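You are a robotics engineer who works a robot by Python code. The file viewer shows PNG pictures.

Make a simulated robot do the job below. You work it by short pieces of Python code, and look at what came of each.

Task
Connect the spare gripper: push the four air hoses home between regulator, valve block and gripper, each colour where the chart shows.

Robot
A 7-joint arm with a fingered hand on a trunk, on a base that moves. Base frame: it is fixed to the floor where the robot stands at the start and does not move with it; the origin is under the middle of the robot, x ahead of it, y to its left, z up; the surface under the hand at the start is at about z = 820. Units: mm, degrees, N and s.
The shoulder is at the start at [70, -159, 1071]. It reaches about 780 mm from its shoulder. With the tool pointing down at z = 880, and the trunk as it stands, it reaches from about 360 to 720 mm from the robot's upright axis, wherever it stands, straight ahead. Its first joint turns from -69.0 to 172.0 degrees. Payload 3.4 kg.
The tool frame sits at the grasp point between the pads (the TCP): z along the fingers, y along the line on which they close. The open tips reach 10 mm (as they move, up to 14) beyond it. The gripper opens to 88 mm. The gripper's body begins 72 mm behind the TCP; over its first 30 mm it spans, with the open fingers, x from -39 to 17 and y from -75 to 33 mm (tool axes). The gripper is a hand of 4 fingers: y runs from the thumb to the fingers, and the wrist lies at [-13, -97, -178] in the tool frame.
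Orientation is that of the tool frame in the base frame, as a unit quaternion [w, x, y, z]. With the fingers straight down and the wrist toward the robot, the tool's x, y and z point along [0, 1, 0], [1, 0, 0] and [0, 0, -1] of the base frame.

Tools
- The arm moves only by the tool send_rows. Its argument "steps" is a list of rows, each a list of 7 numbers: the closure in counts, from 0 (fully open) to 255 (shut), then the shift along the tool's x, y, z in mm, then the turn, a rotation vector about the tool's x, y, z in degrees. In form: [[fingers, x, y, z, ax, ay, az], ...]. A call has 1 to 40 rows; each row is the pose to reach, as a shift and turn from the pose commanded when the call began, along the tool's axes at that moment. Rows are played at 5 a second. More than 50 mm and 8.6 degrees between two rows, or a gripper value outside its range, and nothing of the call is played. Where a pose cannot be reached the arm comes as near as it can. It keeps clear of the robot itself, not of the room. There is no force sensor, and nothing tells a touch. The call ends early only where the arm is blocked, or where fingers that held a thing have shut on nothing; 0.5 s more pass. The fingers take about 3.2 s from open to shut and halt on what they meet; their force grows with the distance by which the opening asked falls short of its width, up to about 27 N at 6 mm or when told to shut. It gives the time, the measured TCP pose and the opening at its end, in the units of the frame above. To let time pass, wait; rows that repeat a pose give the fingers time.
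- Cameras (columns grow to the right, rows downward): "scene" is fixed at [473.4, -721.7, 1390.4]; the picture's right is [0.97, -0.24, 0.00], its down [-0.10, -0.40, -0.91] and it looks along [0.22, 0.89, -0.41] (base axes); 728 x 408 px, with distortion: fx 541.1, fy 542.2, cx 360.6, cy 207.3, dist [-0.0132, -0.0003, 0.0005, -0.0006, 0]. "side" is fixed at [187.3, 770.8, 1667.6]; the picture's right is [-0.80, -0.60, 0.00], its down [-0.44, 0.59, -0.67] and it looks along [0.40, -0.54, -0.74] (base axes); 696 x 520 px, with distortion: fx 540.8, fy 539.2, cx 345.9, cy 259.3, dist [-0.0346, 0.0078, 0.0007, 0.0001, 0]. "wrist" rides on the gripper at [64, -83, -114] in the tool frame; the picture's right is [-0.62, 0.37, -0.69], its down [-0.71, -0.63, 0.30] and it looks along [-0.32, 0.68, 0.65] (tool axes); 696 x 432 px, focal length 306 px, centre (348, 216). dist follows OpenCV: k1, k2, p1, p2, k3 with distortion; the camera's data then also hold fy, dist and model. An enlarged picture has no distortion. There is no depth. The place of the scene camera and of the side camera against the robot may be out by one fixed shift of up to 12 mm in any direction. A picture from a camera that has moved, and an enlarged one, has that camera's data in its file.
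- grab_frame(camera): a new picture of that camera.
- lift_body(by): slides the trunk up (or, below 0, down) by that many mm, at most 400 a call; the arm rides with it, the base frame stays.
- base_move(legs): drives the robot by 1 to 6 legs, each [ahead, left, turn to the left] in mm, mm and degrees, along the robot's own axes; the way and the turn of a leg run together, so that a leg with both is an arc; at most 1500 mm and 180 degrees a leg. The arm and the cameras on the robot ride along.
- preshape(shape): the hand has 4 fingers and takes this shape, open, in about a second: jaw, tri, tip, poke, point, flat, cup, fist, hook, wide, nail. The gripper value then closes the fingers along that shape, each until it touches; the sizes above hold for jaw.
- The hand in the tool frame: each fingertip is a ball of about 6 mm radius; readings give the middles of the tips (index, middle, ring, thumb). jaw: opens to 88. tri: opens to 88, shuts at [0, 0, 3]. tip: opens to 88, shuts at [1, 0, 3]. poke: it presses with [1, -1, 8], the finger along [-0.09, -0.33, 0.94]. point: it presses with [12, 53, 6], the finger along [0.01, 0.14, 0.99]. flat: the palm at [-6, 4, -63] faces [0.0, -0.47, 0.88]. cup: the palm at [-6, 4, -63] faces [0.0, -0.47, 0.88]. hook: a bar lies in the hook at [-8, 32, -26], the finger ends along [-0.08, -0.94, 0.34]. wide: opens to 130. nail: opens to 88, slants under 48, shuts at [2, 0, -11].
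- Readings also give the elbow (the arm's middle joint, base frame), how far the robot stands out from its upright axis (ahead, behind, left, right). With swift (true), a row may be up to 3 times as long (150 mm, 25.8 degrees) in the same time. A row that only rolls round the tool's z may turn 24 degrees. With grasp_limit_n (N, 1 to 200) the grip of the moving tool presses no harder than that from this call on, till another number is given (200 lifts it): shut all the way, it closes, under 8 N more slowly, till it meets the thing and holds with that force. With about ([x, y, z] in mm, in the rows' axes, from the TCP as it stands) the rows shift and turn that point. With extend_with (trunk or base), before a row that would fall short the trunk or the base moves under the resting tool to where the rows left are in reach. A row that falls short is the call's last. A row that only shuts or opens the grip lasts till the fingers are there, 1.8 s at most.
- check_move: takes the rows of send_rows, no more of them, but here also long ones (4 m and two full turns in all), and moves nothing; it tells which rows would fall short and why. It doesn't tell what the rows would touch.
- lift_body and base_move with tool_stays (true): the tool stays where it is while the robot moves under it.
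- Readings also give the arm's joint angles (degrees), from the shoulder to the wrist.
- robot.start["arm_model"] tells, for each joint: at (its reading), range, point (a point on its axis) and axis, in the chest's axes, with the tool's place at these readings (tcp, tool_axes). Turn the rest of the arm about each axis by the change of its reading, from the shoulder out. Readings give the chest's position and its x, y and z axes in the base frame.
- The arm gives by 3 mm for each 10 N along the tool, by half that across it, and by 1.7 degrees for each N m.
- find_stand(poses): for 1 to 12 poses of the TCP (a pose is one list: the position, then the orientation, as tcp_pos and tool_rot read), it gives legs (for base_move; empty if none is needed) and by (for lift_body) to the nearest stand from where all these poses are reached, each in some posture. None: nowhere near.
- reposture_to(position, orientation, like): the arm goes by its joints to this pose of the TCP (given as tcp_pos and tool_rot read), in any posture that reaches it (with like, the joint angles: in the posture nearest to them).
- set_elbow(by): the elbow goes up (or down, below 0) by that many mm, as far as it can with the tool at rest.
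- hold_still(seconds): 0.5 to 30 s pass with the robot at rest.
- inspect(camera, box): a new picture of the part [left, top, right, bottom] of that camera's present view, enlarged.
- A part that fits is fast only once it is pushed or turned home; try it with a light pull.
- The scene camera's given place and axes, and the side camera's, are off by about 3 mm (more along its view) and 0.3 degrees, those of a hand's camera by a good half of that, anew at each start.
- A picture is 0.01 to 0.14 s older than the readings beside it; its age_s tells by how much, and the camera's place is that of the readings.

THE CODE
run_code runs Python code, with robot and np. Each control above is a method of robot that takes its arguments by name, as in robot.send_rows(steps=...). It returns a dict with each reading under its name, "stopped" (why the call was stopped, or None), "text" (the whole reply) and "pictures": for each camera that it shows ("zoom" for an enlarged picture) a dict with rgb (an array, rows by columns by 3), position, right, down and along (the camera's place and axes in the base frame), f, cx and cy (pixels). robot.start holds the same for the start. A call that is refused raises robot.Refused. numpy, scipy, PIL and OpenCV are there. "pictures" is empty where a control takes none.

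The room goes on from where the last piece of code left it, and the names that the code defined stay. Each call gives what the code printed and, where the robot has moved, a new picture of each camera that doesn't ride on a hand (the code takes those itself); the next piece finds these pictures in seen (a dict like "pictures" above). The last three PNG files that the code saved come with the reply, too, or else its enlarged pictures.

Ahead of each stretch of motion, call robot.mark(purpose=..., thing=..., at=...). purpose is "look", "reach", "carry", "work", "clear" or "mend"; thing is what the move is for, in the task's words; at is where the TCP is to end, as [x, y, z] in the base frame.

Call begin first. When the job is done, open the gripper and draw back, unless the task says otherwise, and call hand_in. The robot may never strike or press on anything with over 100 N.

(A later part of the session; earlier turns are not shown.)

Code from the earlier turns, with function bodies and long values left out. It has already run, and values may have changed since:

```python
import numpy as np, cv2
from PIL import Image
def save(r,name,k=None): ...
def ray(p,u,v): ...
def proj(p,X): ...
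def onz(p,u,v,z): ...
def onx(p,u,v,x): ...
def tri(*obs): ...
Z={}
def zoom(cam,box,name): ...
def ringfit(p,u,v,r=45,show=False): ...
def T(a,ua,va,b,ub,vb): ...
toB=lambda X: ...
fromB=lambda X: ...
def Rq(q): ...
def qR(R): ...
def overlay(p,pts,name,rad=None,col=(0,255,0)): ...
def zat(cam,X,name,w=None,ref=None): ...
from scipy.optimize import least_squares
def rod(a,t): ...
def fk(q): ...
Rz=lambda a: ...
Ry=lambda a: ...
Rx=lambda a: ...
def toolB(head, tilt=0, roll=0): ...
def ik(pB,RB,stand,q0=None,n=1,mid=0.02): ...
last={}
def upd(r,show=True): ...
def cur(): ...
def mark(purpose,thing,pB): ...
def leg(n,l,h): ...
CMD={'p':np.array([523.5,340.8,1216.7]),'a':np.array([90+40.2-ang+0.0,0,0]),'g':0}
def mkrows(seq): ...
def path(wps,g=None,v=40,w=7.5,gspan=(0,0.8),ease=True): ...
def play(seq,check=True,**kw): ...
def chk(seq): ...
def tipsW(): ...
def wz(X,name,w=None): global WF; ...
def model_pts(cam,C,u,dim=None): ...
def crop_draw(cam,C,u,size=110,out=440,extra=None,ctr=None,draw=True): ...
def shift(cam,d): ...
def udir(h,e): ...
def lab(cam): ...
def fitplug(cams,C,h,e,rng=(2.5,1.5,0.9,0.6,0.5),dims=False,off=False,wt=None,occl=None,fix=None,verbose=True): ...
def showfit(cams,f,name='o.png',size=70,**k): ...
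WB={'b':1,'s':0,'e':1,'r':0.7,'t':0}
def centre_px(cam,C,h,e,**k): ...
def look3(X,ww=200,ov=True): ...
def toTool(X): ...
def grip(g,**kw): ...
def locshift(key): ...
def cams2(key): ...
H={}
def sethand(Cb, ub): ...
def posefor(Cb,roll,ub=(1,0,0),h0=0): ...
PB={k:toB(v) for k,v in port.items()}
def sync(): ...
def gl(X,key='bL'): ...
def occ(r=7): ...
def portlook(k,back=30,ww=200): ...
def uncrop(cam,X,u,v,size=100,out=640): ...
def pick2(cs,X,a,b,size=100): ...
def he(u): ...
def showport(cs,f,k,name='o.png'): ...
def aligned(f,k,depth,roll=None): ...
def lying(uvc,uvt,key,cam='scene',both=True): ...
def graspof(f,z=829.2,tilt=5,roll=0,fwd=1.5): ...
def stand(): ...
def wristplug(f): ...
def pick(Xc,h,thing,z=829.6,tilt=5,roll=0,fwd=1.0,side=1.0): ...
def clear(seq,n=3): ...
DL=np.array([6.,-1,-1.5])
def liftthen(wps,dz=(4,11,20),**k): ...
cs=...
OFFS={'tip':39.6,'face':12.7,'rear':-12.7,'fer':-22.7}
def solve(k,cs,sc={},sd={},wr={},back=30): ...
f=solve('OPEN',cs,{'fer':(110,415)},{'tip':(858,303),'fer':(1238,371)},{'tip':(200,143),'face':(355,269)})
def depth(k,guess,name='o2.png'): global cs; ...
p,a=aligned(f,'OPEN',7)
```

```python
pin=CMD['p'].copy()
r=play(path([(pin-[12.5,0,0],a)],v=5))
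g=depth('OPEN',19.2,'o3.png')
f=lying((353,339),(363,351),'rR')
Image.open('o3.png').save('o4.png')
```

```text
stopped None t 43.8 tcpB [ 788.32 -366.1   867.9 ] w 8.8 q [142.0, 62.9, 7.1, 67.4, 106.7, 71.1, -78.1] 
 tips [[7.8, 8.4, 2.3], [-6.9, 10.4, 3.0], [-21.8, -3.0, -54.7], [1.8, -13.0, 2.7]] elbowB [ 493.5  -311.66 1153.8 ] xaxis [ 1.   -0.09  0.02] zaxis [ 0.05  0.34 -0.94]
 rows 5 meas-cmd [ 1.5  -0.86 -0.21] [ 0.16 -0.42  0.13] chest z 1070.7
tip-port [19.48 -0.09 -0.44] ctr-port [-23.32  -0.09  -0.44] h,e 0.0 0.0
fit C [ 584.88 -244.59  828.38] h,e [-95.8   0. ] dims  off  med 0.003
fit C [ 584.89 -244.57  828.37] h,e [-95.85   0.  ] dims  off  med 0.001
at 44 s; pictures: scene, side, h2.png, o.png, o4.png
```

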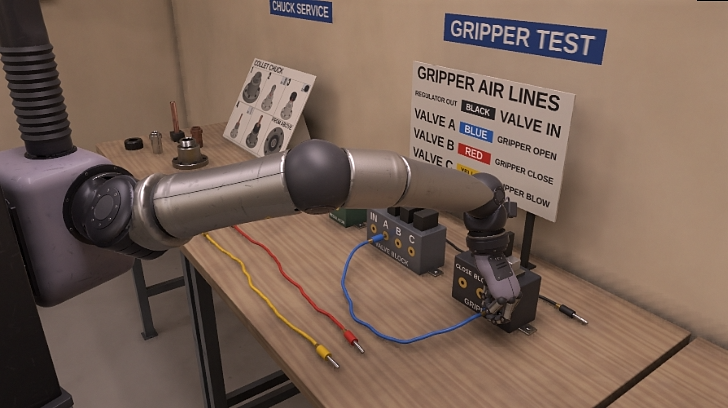

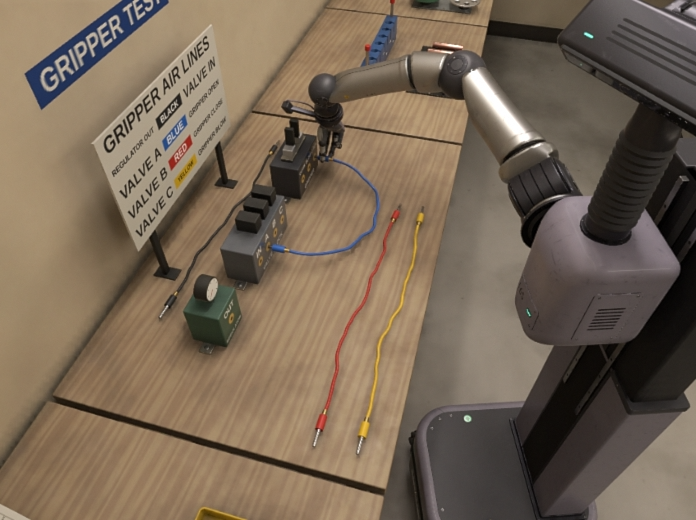

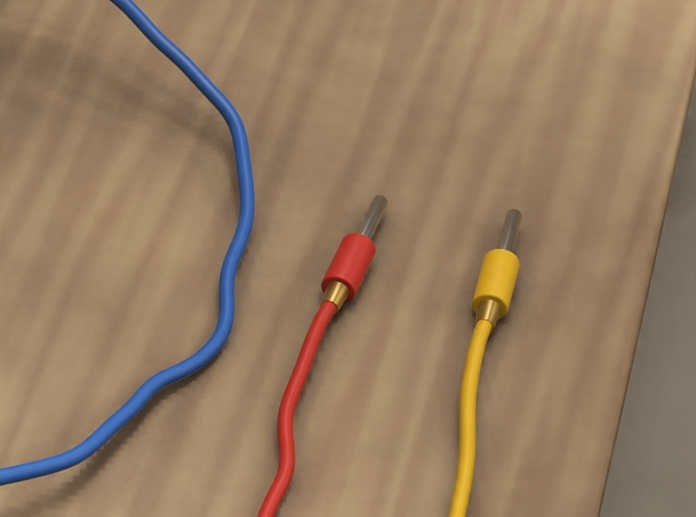

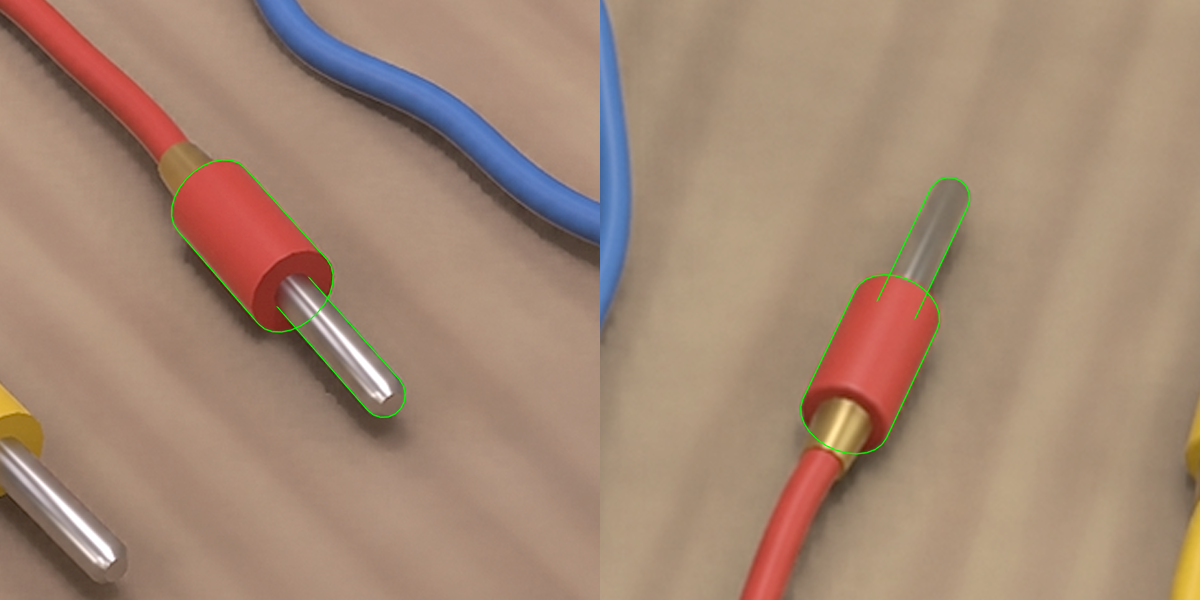

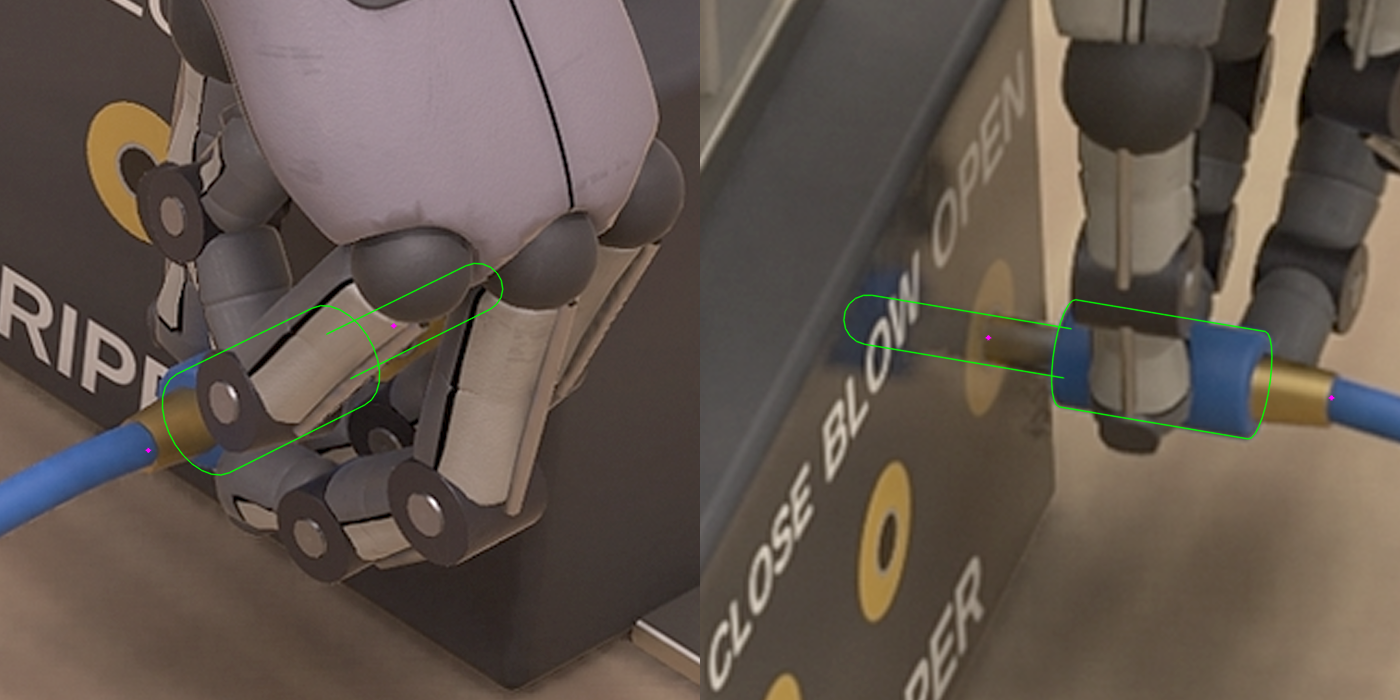

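```python
def release_then(wps,fwd=2.5,g=178,**k):
    sv=dict(CMD);pn=sv['p']+[fwd,0,0];a=sv['a'];up=-toolB(*a)[:,2]
    s=[(pn,a,g),(pn+up*0.5,a,g),(pn+up*2,a,g)]
    CMD.update(p=s[-1][0],g=g)
    s+=path([(pn+up*24+[-3,0,0],a)]+wps,g=178,gspan=(0.2,0.4),**k);CMD.update(sv);return s
DL=np.array([6.,-0.5,-1.5])
pg,ag=graspof(f)
seq=release_then([([690,-320,915],[-45,4,8]),(pg+[8,-4,48],ag+[6,0,0]),(pg+[0,0,16],ag)],v=40,w=8)
clear(seq);t=chk(seq)
if 'every row' in t:
    mark('clear','blue hose',seq[4][0]); 
    mark('reach','red hose',pg); r=play(seq); Xc=wristplug(f)
```

```text
[(('cam', 'gfing'), (15.7, 0)), (('pipi', 'gblock'), (26.5, 0)), (('thumb', 'jaws'), (28.3, 0))]
18 every row is in reach
fingertips at the last pose, as now bent (base frame): [[634.0, -20.0, 842.0], [628.0, -6.0, 840.0], [635.0, 15.0, 897.0], [653.0, -9.0, 841.0]]
stopped None t 47.8 tcpB [ 589.59 -242.64  844.4 ] w 25.0 q [158.0, 57.0, -11.2, 105.4, 132.6, 85.1, 29.0] 
 tips [[7.0, 19.1, 3.5], [-6.5, 18.9, 2.5], [-21.0, -5.7, -46.6], [1.3, -20.9, 3.6]] elbowB [ 470.23 -310.42 1197.8 ] xaxis [-0.1  -0.99  0.09] zaxis [-0.01 -0.09 -1.  ]
 rows 18 meas-cmd [-1.45  0.94 -0.8 ] [-0.06  0.05 -0.  ] chest z 1070.2
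fit C [ 592.31 -248.48  829.84] h,e [-96.32   0.  ] dims  off  med 0.0
wrist says (cmd frame) [ 592.45 -248.42  828.3 ] minus fixed [ 7.57 -3.85 -0.07] h -96.31876816964434
at 48 s; pictures: scene, side, w1.png, o.png
```

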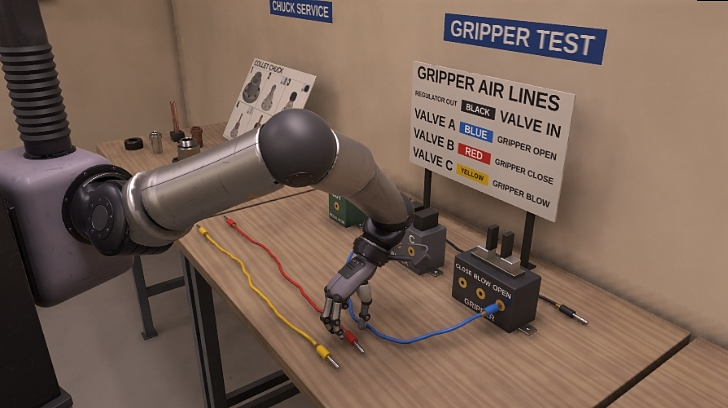

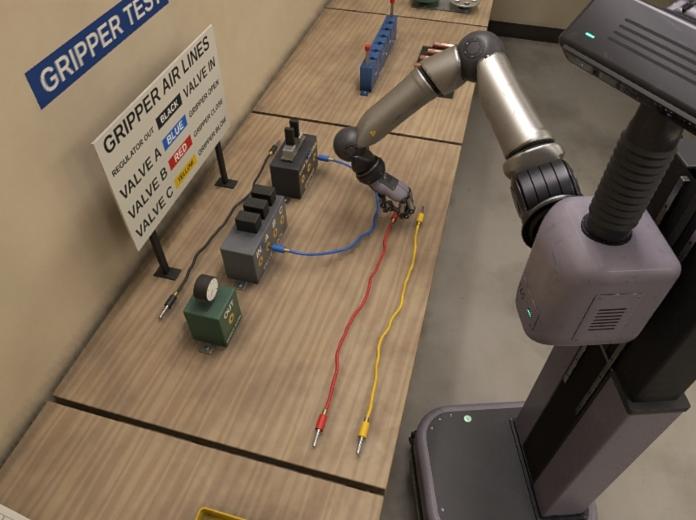

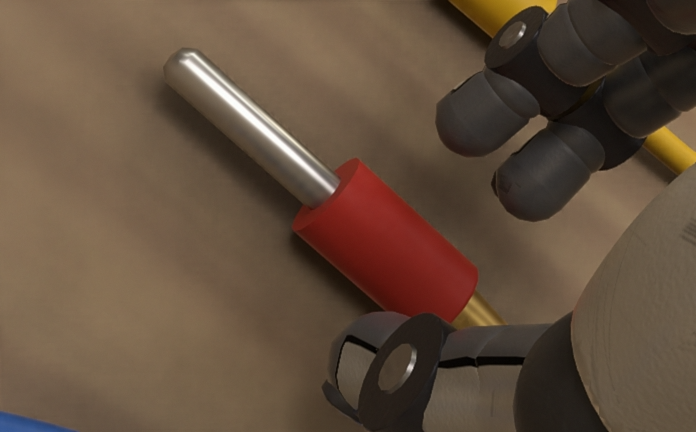

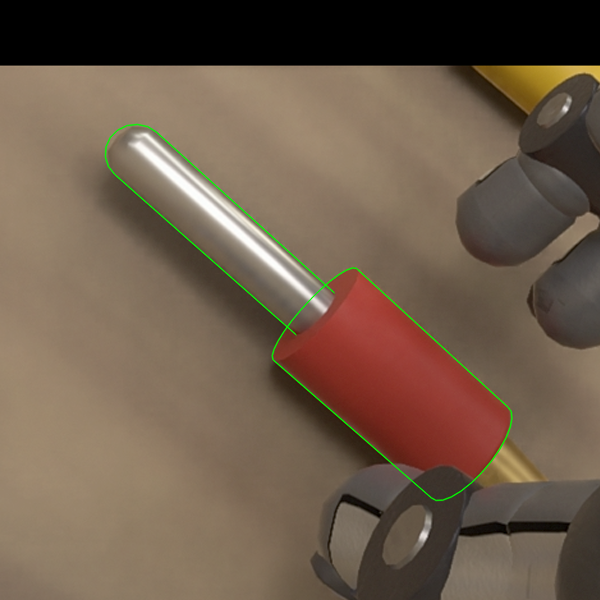

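```python
r=pick(Xc,-96,'red hose',829.5)
def handpic(): return wz(np.array(last['tcp_pos'])+Rq(last['tool_rot'])@[20,0,3],'w1',200)
w=handpic()
```

```text
stopped None t 50.6 tcpB [ 589.63 -247.7   829.5 ] w 9.3 q [155.1, 58.2, -10.4, 104.3, 131.4, 83.7, 28.4] 
 tips [[8.0, 10.4, 4.0], [-8.6, 11.0, 2.1], [-21.2, -5.4, -51.8], [-0.4, -11.2, 2.0]] elbowB [ 474.53 -313.95 1188.6 ] xaxis [-0.1  -0.99  0.09] zaxis [-0.01 -0.09 -1.  ]
 rows 5 meas-cmd [-1.93 -0.39  0.  ] [-0.06  0.05  0.22] chest z 1070.6
at 51 s; pictures: scene, side, w1.png
```

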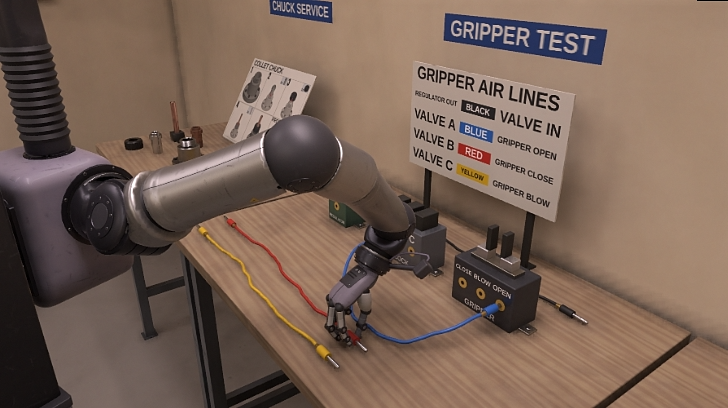

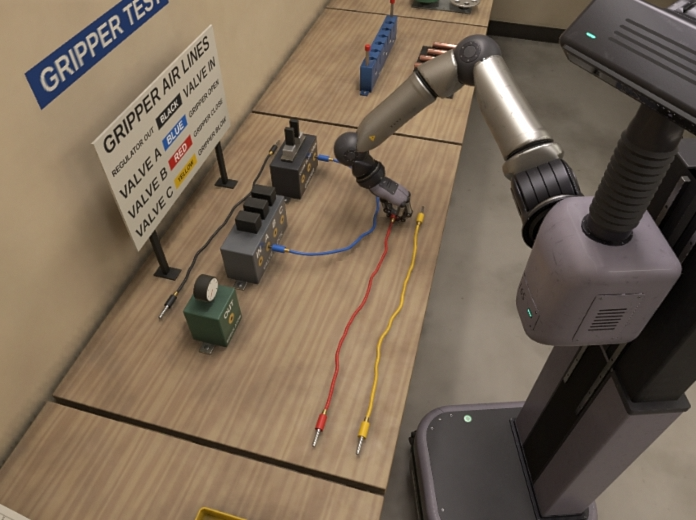

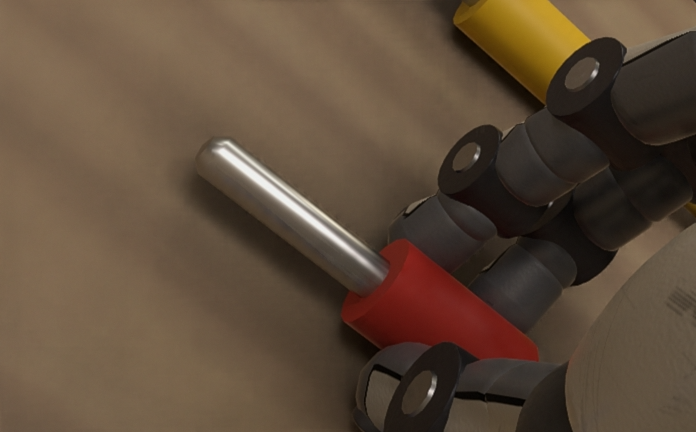

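```python
DL=np.array([5.,-1,-1.5]);H.update(c=np.array([-0.5,-2.5,4.3]),u=np.array([0.995,-0.085,0.04]))
p,a=posefor(PB['CLOSE']+DL-[42.8+11,0,0],8);print(p,a)
seq=liftthen([([650,-272,882],[-52,4,4]),([p[0]-24,p[1]-2,p[2]+4],[a[0]-6,a[1],8]),(p,a)],v=30,w=8)
clear([(p+[40,0,0],a,0)])
if clear(seq)>8:
    mark('carry','red hose',p); r=play(seq); cs=portlook('CLOSE')
```

```text
[ 762.61 -276.31  868.92] [-4.93  1.61  8.  ]
[(('pipi', 'gblock'), (1.9, 0)), (('mcpi', 'jaws'), (18.2, 0)), (('mcpi', 'gblock'), (19.9, 0))]
[(('pipi', 'gblock'), (41.9, 16)), (('mcpi', 'gblock'), (46.8, 16)), (('thumb', 'gblock'), (46.8, 16))]
stopped None t 54.6 tcpB [ 761.43 -276.34  868.8 ] w 8.9 q [144.9, 53.5, 6.0, 90.5, 96.9, 74.7, -50.4] 
 tips [[8.0, 10.4, 4.0], [-7.7, 11.4, 2.7], [-20.6, -3.9, -54.6], [-0.4, -11.2, 2.0]] elbowB [ 499.83 -283.94 1191.8 ] xaxis [ 1.   -0.09  0.03] zaxis [ 0.04  0.14 -0.99]
 rows 17 meas-cmd [-1.18 -0.03 -0.12] [ 0.11 -0.04 -0.15] chest z 1070.1
at 55 s; pictures: scene, side, h2.png, w1.png, o.png
```

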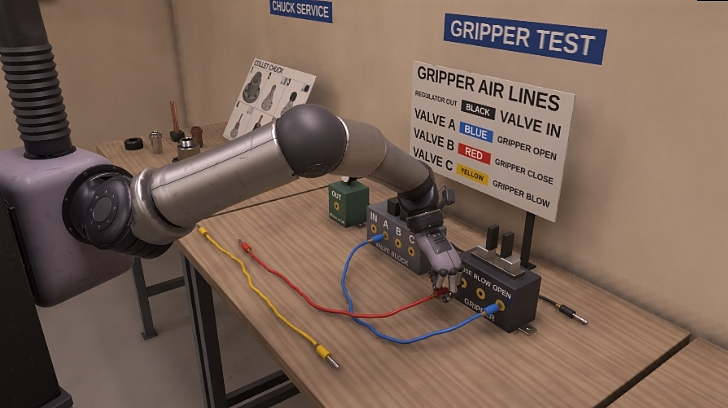

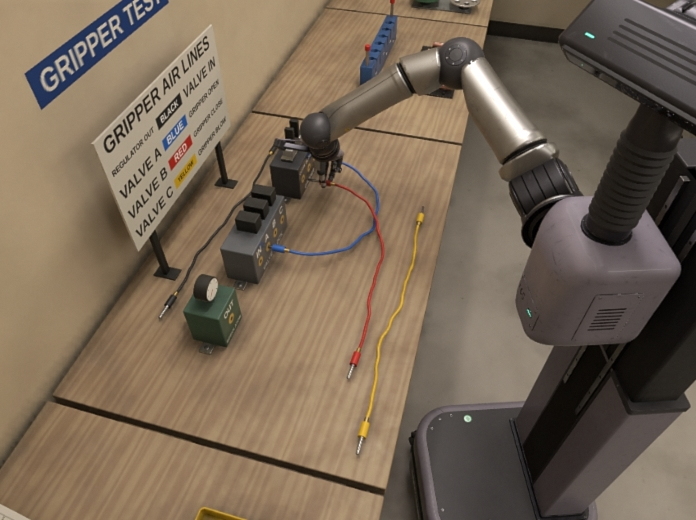

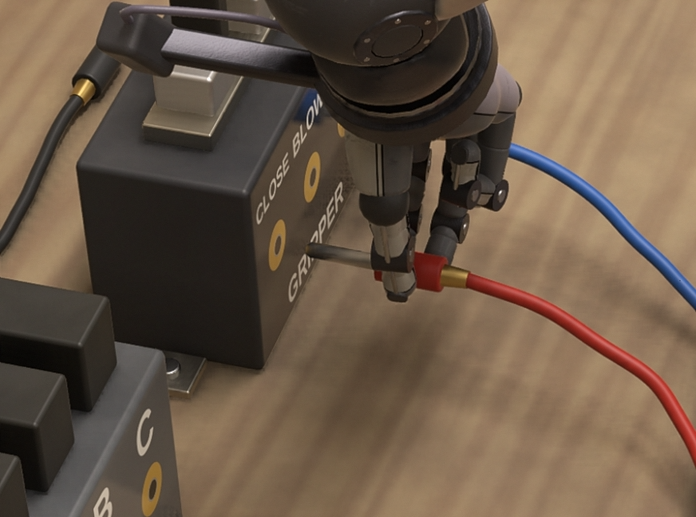

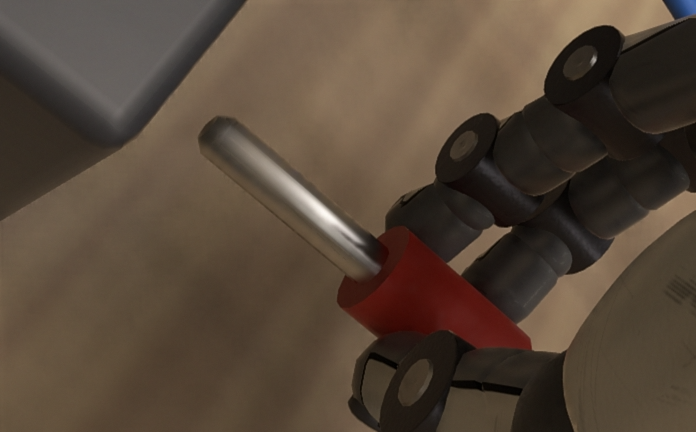

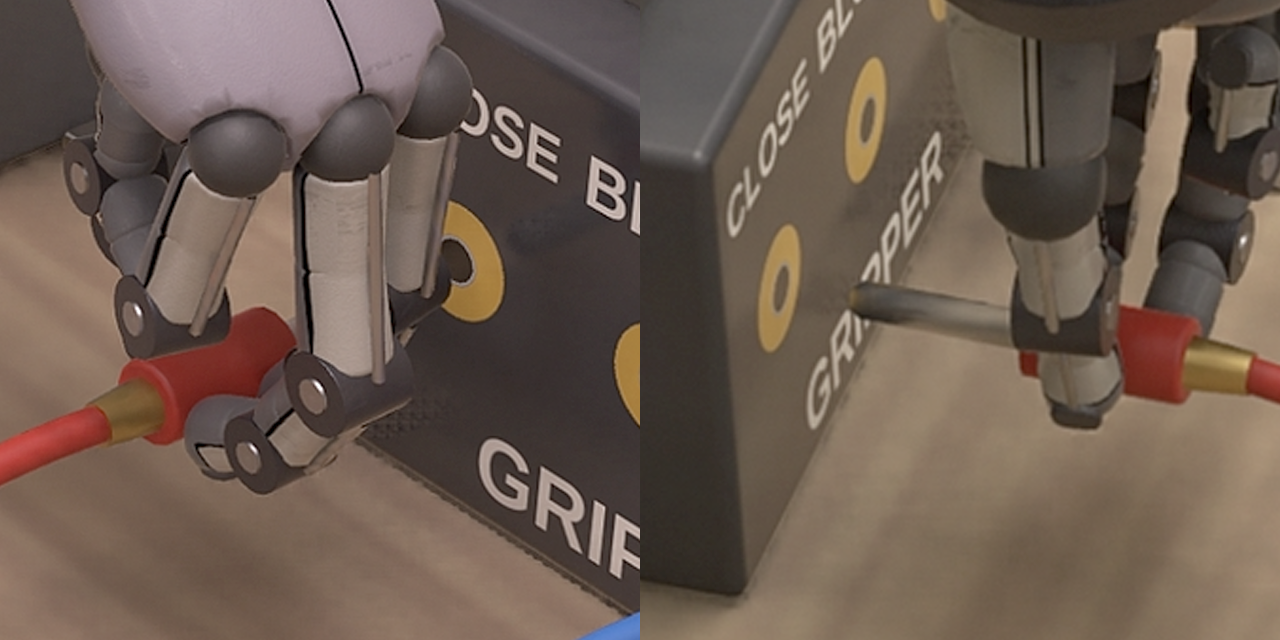

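```python
f=solve('CLOSE',cs,{'fer':(101,424)},{'tip':(869,301),'fer':(1250,374)},{'tip':(222,140),'face':(372,268)})
g=fitplug(cs,*f,wt=WB,occl=occ(8),rng=(.8,.5,.4)); print(toB(g[0]+42.8*udir(g[1],g[2]))-PB['CLOSE'])
```

```text
cost 2.83 wrist shift [ 0.11 -0.7  -3.46] sd h,e [0.55 0.59]
tip-port [-11.23  -1.97  -0.98] ctr-port [-54.02  -1.09  -0.98] h,e -1.1784522720042494 -0.0021822331576266717
fit C [ 757.17 -273.02  865.81] h,e [-0.33  0.75] dims  off  med 0.0
[-11.33  -1.04  -0.13]
at 55 s; pictures: o.png, o2.png
```

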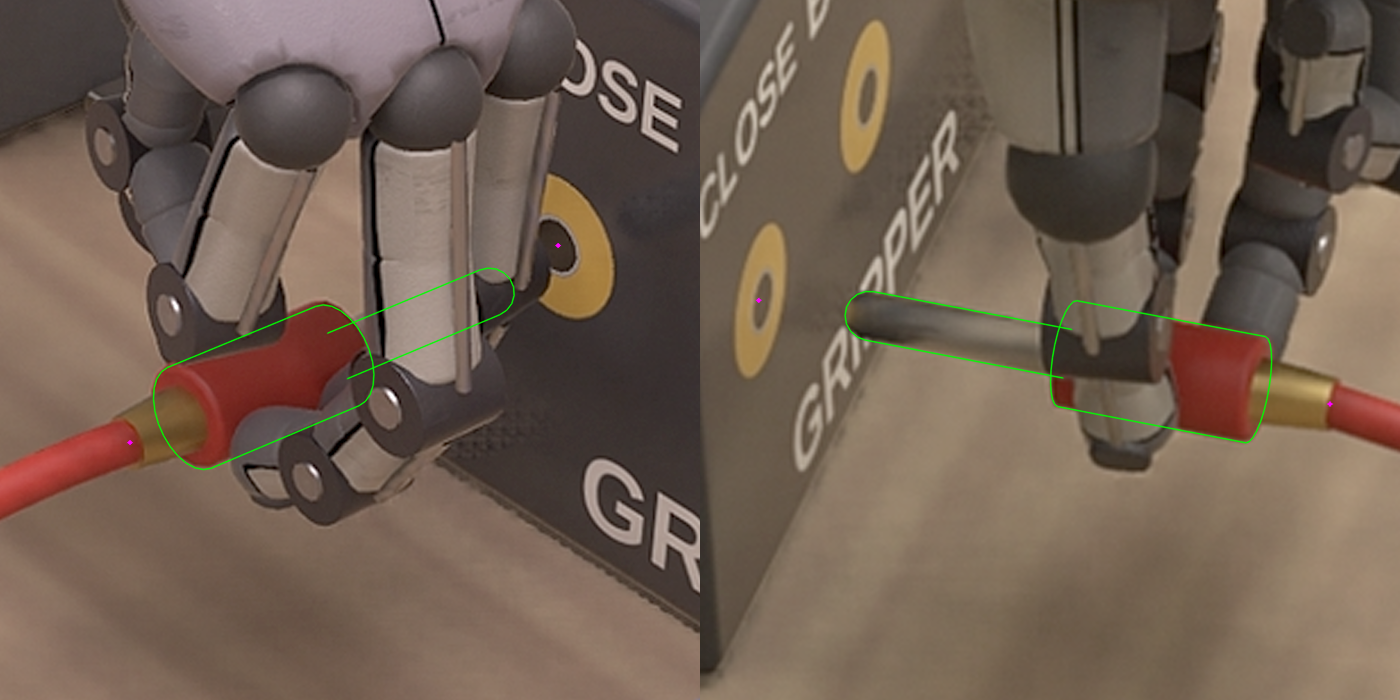

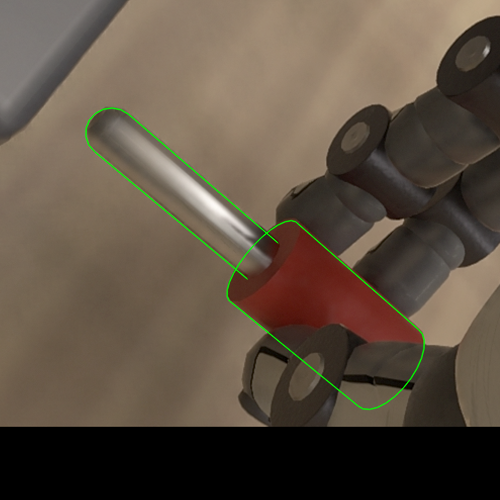

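```python
avg=lambda f,g,w=0.5:(f[0]*(1-w)+g[0]*w,f[1]*(1-w)+g[1]*w,f[2]*(1-w)+g[2]*w)
def insert(f,k,thing,push=26.5):
    global a,p,pin
    p,a=aligned(f,k,7)
    mark('work',thing,p+[12,0,0]);th0=last['fingertips'][3][0]
    r=play(path([(p-[12,0,0],a),(p,a)],v=5))
    g=depth(k,7);d=toB(g[0])-PB[k]+[42.8,0,0]
    if r['stopped'] or d[0]<5.3 or np.hypot(d[1],d[2])>1.6 or r['fingertips'][3][0]<th0-1.8: print('NOT FREE');return False
    r=play(path([(p+[push-7,0.3-d[1]*.5,-d[2]*.5],a)],v=5));pin=CMD['p'].copy()
    g=depth(k,19.2);return True
insert(avg(f,g,0.6),'CLOSE','red hose')
```

```text
in hand {'c': array([-0.72, -1.46,  4.96]), 'u': array([ 1.  , -0.07,  0.03])}
stopped None t 56.2 tcpB [ 780.85 -276.17  868.  ] w 8.9 q [139.6, 51.5, 9.5, 84.2, 99.5, 74.7, -54.3] 
 tips [[8.0, 10.4, 4.0], [-7.7, 11.4, 2.7], [-20.6, -3.9, -54.6], [-0.4, -11.2, 2.0]] elbowB [ 512.34 -269.96 1187.3 ] xaxis [ 1.   -0.08  0.02] zaxis [ 0.03  0.14 -0.99]
 rows 6 meas-cmd [-0.1  -0.77 -1.72] [ 0.1   0.16 -0.07] chest z 1070.1
tip-port [6.99 0.29 0.29] ctr-port [-35.81   0.29   0.29] h,e 0.0 0.0
stopped None t 58.0 tcpB [ 795.43 -276.55  868.9 ] w 10.1 q [134.4, 49.7, 12.4, 78.0, 101.8, 74.7, -57.2] 
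 tips [[8.0, 9.1, 4.8], [-6.8, 10.4, 1.8], [-20.6, -3.9, -54.6], [-2.3, -12.8, 1.2]] elbowB [ 526.78 -262.55 1179.2 ] xaxis [ 1.   -0.08  0.01] zaxis [ 0.02  0.14 -0.99]
 rows 6 meas-cmd [-5.03 -1.31 -0.67] [ 0.04  0.43 -0.3 ] chest z 1070.3
t: 58.0
tcp_pos: [841.4, 35.1, 868.9]
tool_rot: [-0.07, 0.987, 0.146, -0.004]
grip_width: 10.1
shape: tri
fingertips: [[8.0, 9.1, 4.8], [-6.8, 10.4, 1.8], [-20.6, -3.9, -54.6], [-2.3, -12.8, 1.2]]
joint angles: [134.4, 49.7, 12.4, 78.0, 101.8, 74.7, -57.2]
elbow: [586.4, -50.6, 1179.2]
joints allow a turn about the tool's z of: [60.0, -80.0]
trunk travel left (down, up): [-693.0, 147.0]
robot x, y, heading: [180.6, 88.1, 40.1]
stands out: [584.0, 240.0, 253.0, 514.0]
chest position: [178.2, 88.2, 1070.3]
chest axes: [[0.7645, 0.6446, 0.0013], [-0.6446, 0.7645, 0.0012], [-0.0002, -0.0017, 1.0]]
tip-port [19.02 -0.32  0.08] ctr-port [-23.78  -0.32   0.08] h,e 0.0 0.0
at 58 s; pictures: scene, side, w1.png, o.png, o2.png
```

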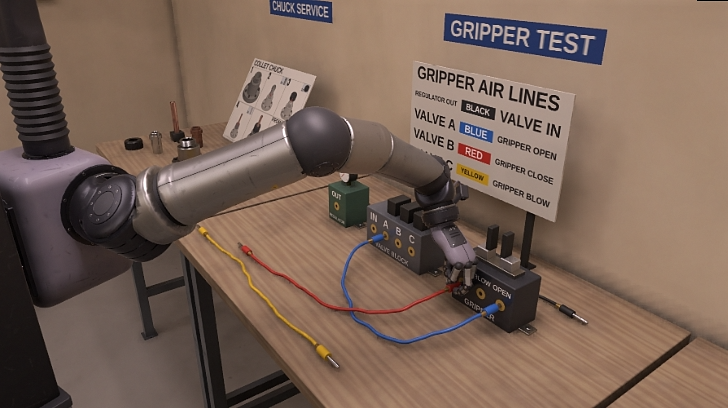

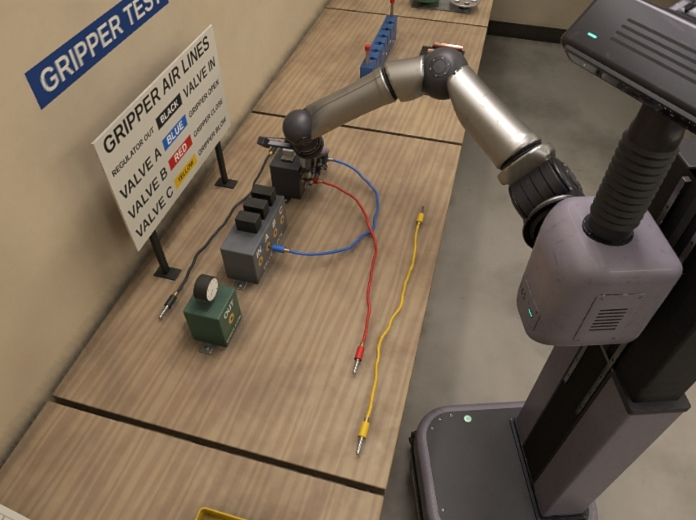

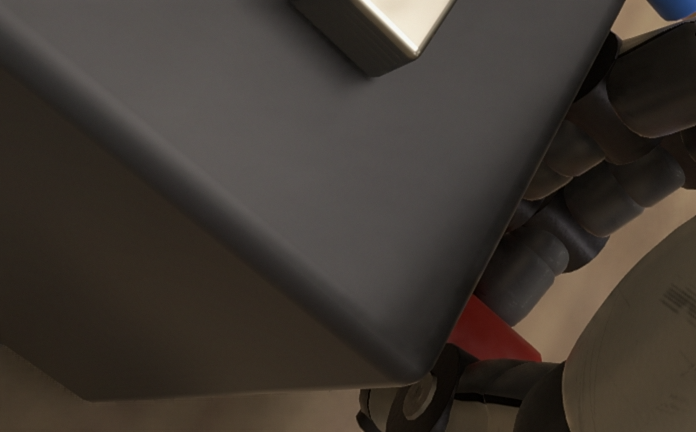

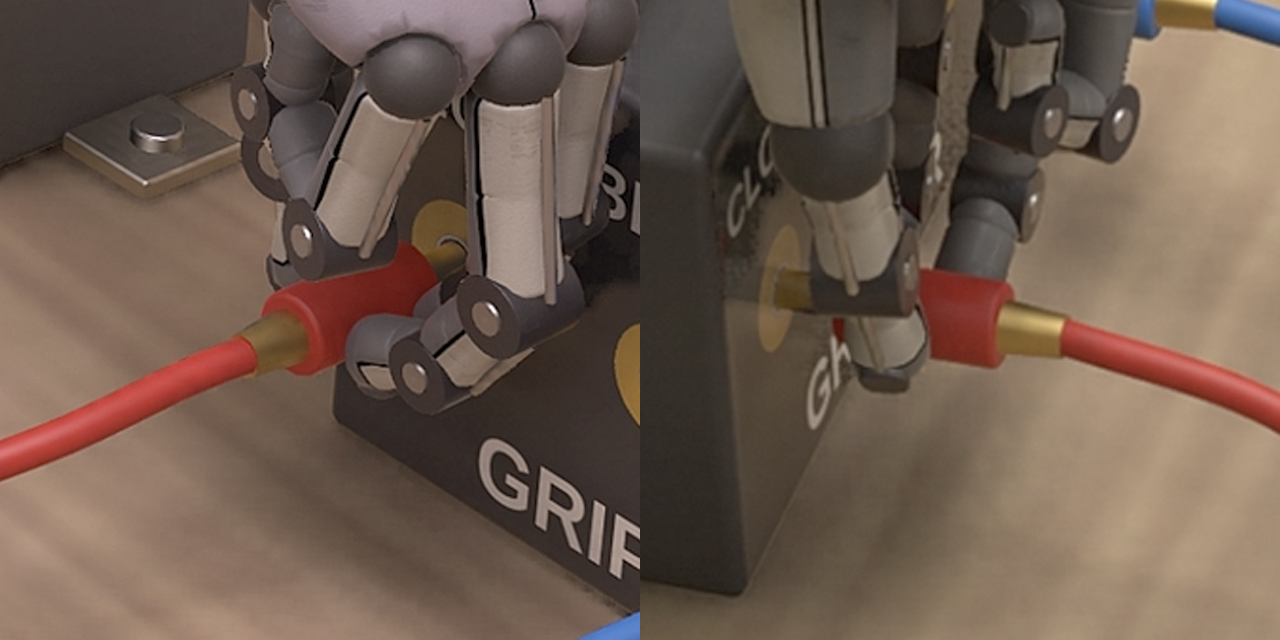

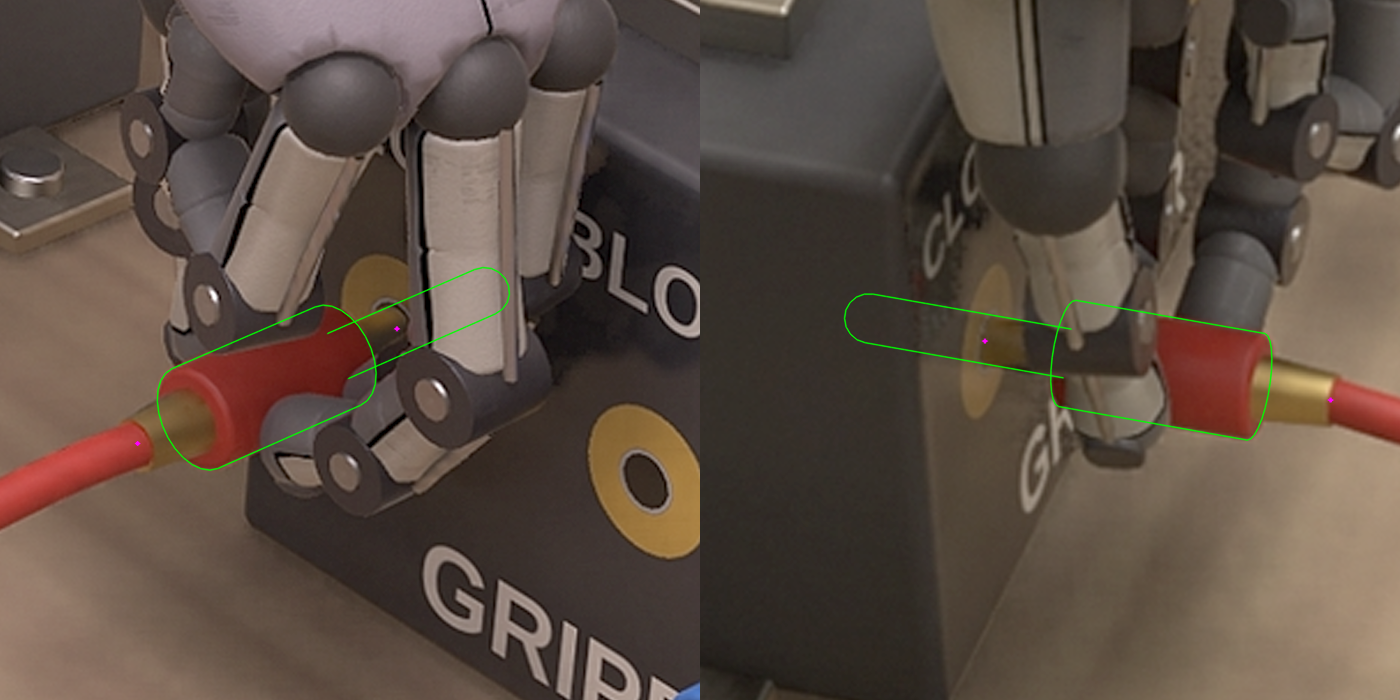

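```python
def pull(k,by=12):
    r=play(path([(pin-[by,0,0],a)],v=5)); return depth(k,19.2,'o3.png')
g=pull('CLOSE')
f=lying((358,353),(355,373),'rL')
Image.open('o3.png').save('o4.png')
```

```text
stopped None t 59.3 tcpB [ 792.1  -274.37  867.5 ] w 9.0 q [137.6, 50.8, 10.9, 81.8, 100.1, 74.4, -55.3] 
 tips [[7.9, 10.2, 4.4], [-5.8, 10.7, 3.4], [-20.6, -3.9, -54.6], [1.7, -12.2, 3.1]] elbowB [ 520.69 -268.96 1184.4 ] xaxis [ 1.   -0.08  0.02] zaxis [ 0.03  0.14 -0.99]
 rows 4 meas-cmd [ 3.64  0.87 -2.07] [ 0.14 -0.2  -0.09] chest z 1068.8
tip-port [19.08  0.72  0.12] ctr-port [-23.72   0.72   0.12] h,e 0.0 0.0
fit C [ 572.01 -282.88  829.55] h,e [-129.68    0.  ] dims  off  med 0.005
fit C [ 572.24 -282.76  829.64] h,e [-129.62    0.  ] dims  off  med 0.003
at 59 s; pictures: scene, side, h2.png, o.png, o4.png
```

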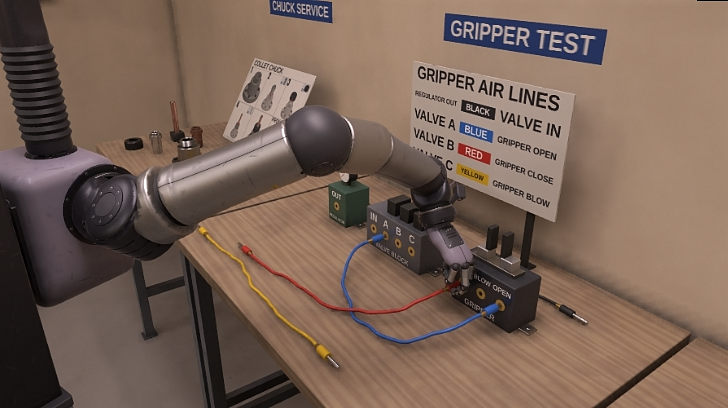

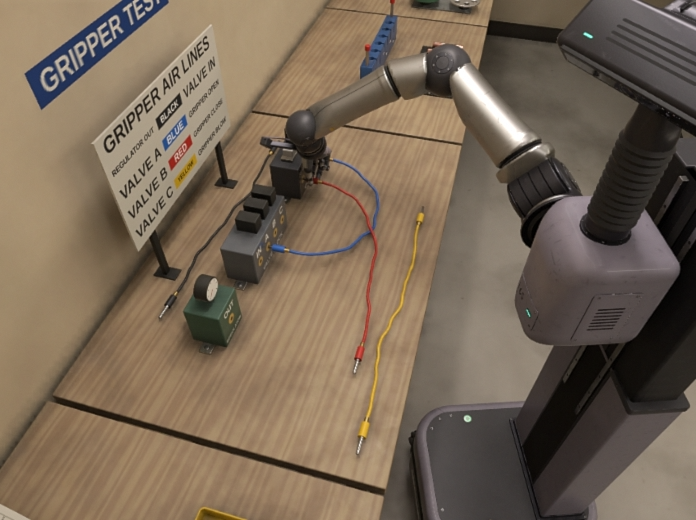

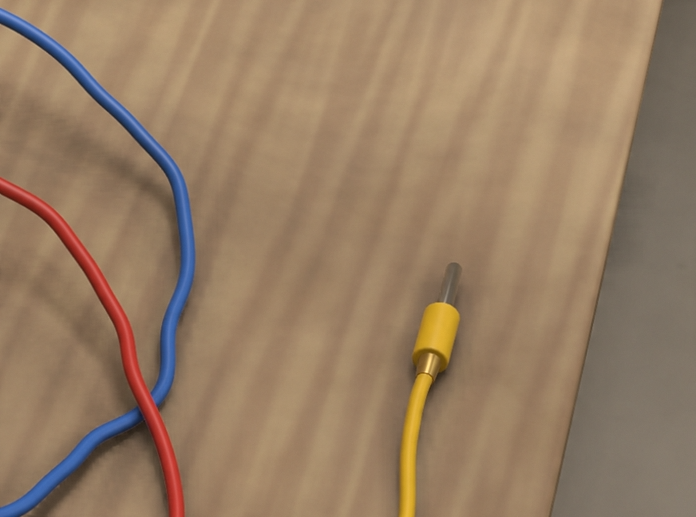

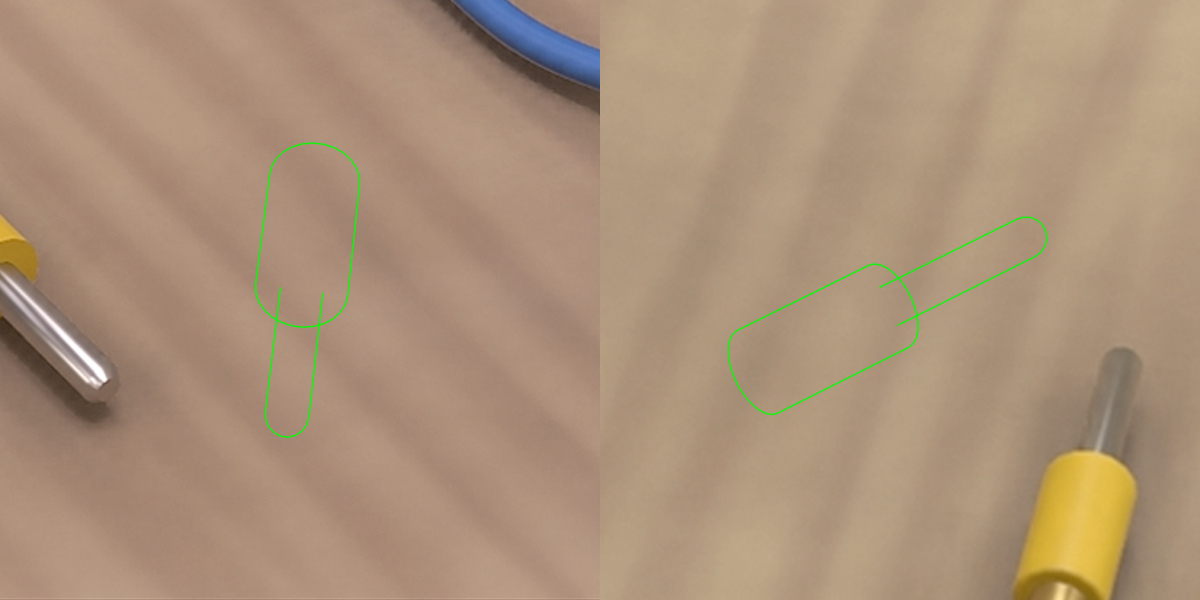

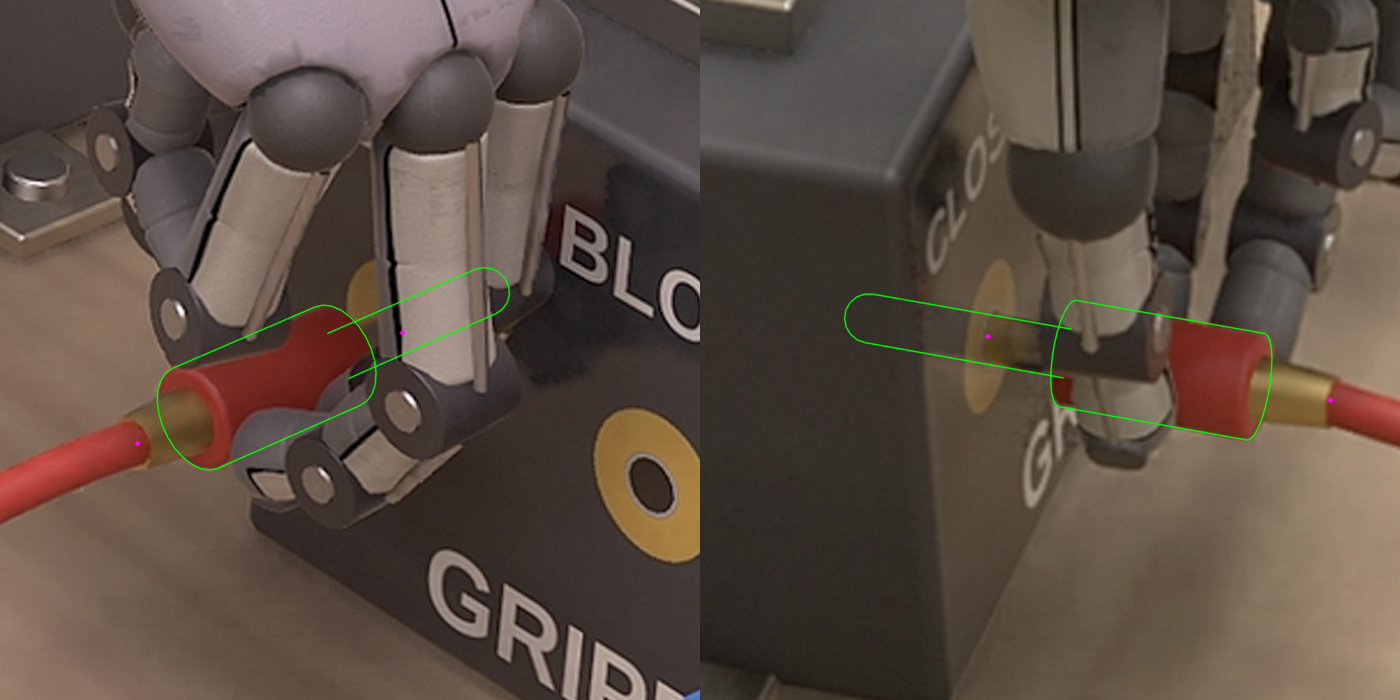

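```python
f=lying((358,353),(355,373),'bL',cam='side')
im=np.asarray(Z['h2']['rgb']).astype(int);m=(im[...,0]-im[...,2]>120)&(im[...,1]>130)
for v in range(160,380,30):
    us=np.where(m[v])[0]
    if len(us): print(toB(onz(cams2('bL')[1],us.mean(),v,826))-toB(f[0]))
```

```text
fit C [572.47 130.58 829.51] h,e [90.81  0.  ] dims  off  med 0.01
fit C [572.57 129.96 828.38] h,e [90.72  0.  ] dims  off  med 0.005
[-31.45 -48.55  -2.38]
[-30.01 -36.68  -2.38]
[-30.07 -25.39  -2.38]
[-31.88 -14.74  -2.38]
[-34.26  -4.41  -2.38]
[-34.28   6.41  -2.38]
[-35.03  16.88  -2.38]
[-37.33  26.77  -2.38]
at 59 s; pictures: h1.png, h2.png, o.png
```

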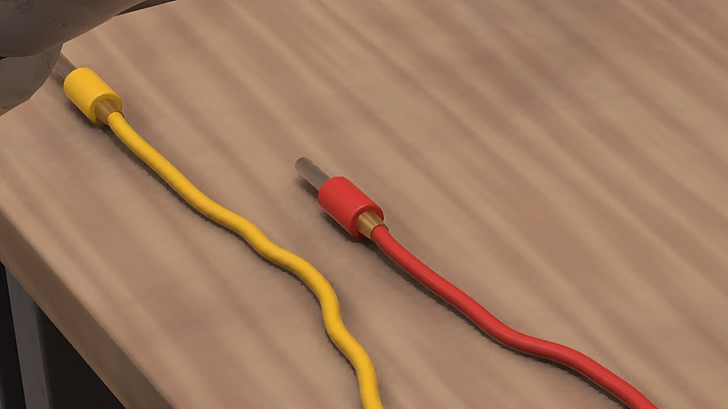

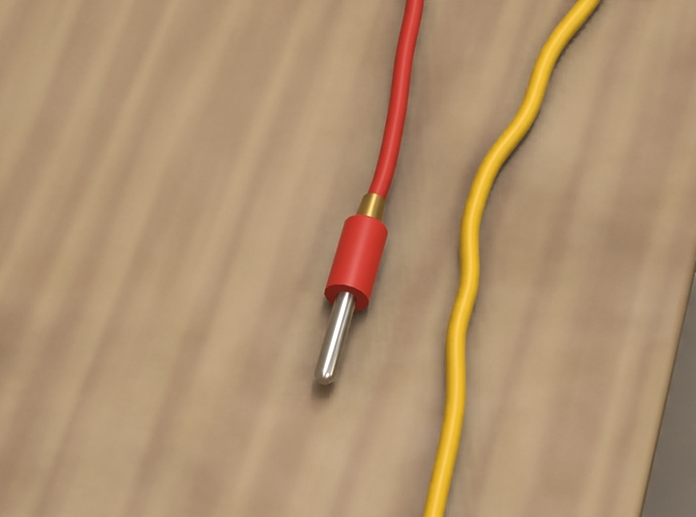

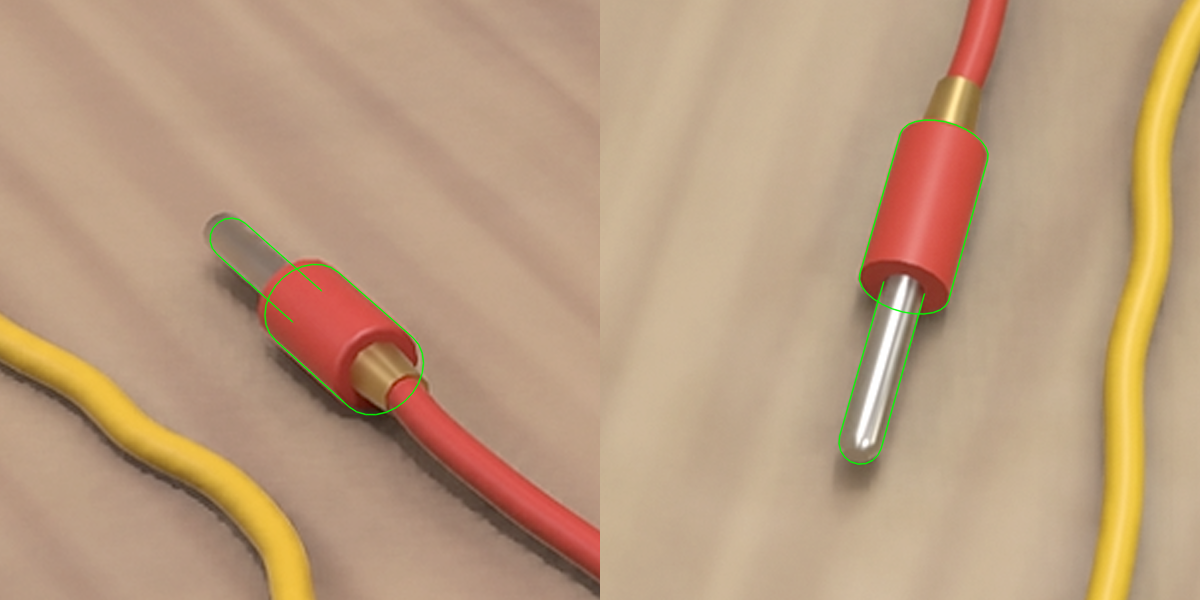

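```python
f=(f[0]+fromB([0,0.5,1]),f[1],0)
DL=np.array([3.5,-1.5,-2])
pg,ag=graspof(f)
seq=release_then([([690,-80,935],[42,4,4]),(pg+[6,-12,50],ag-[6,0,0]),(pg+[0,0,16],ag)],fwd=3.5,v=45,w=8)
clear(seq);t=chk(seq)
if 'every row' in t:
    mark('reach','red hose',pg); r=play(seq); Xc=wristplug(f)
```

```text
[(('pipi', 'gblock'), (11.8, 0)), (('mcpi', 'gblock'), (24.6, 0)), (('thumb', 'gblock'), (26.9, 0))]
18 every row is in reach
fingertips at the last pose, as now bent (base frame): [[495.0, 341.0, 841.0], [501.0, 328.0, 841.0], [495.0, 304.0, 897.0], [477.0, 327.0, 841.0]]
stopped None t 63.4 tcpB [575.44 127.03 844.6 ] w 25.0 q [134.5, 11.8, 41.7, 135.6, 63.4, 58.4, -34.3] 
 tips [[7.0, 20.0, 4.8], [-7.0, 18.9, 3.4], [-20.7, -5.8, -46.6], [0.8, -19.8, 2.9]] elbowB [ 534.54  -77.45 1249.1 ] xaxis [-0.01  1.    0.09] zaxis [-0.    0.09 -1.  ]
 rows 18 meas-cmd [-0.65 -0.43 -0.6 ] [-0.04  0.02 -0.17] chest z 1069.5
fit C [571.72 129.43 830.2 ] h,e [90.33  0.  ] dims  off  med 0.0
wrist says (cmd frame) [574.   128.84 828.1 ] minus fixed [ 1.42 -1.62 -1.28] h 90.32570566779253
at 63 s; pictures: scene, side, w1.png, o.png
```

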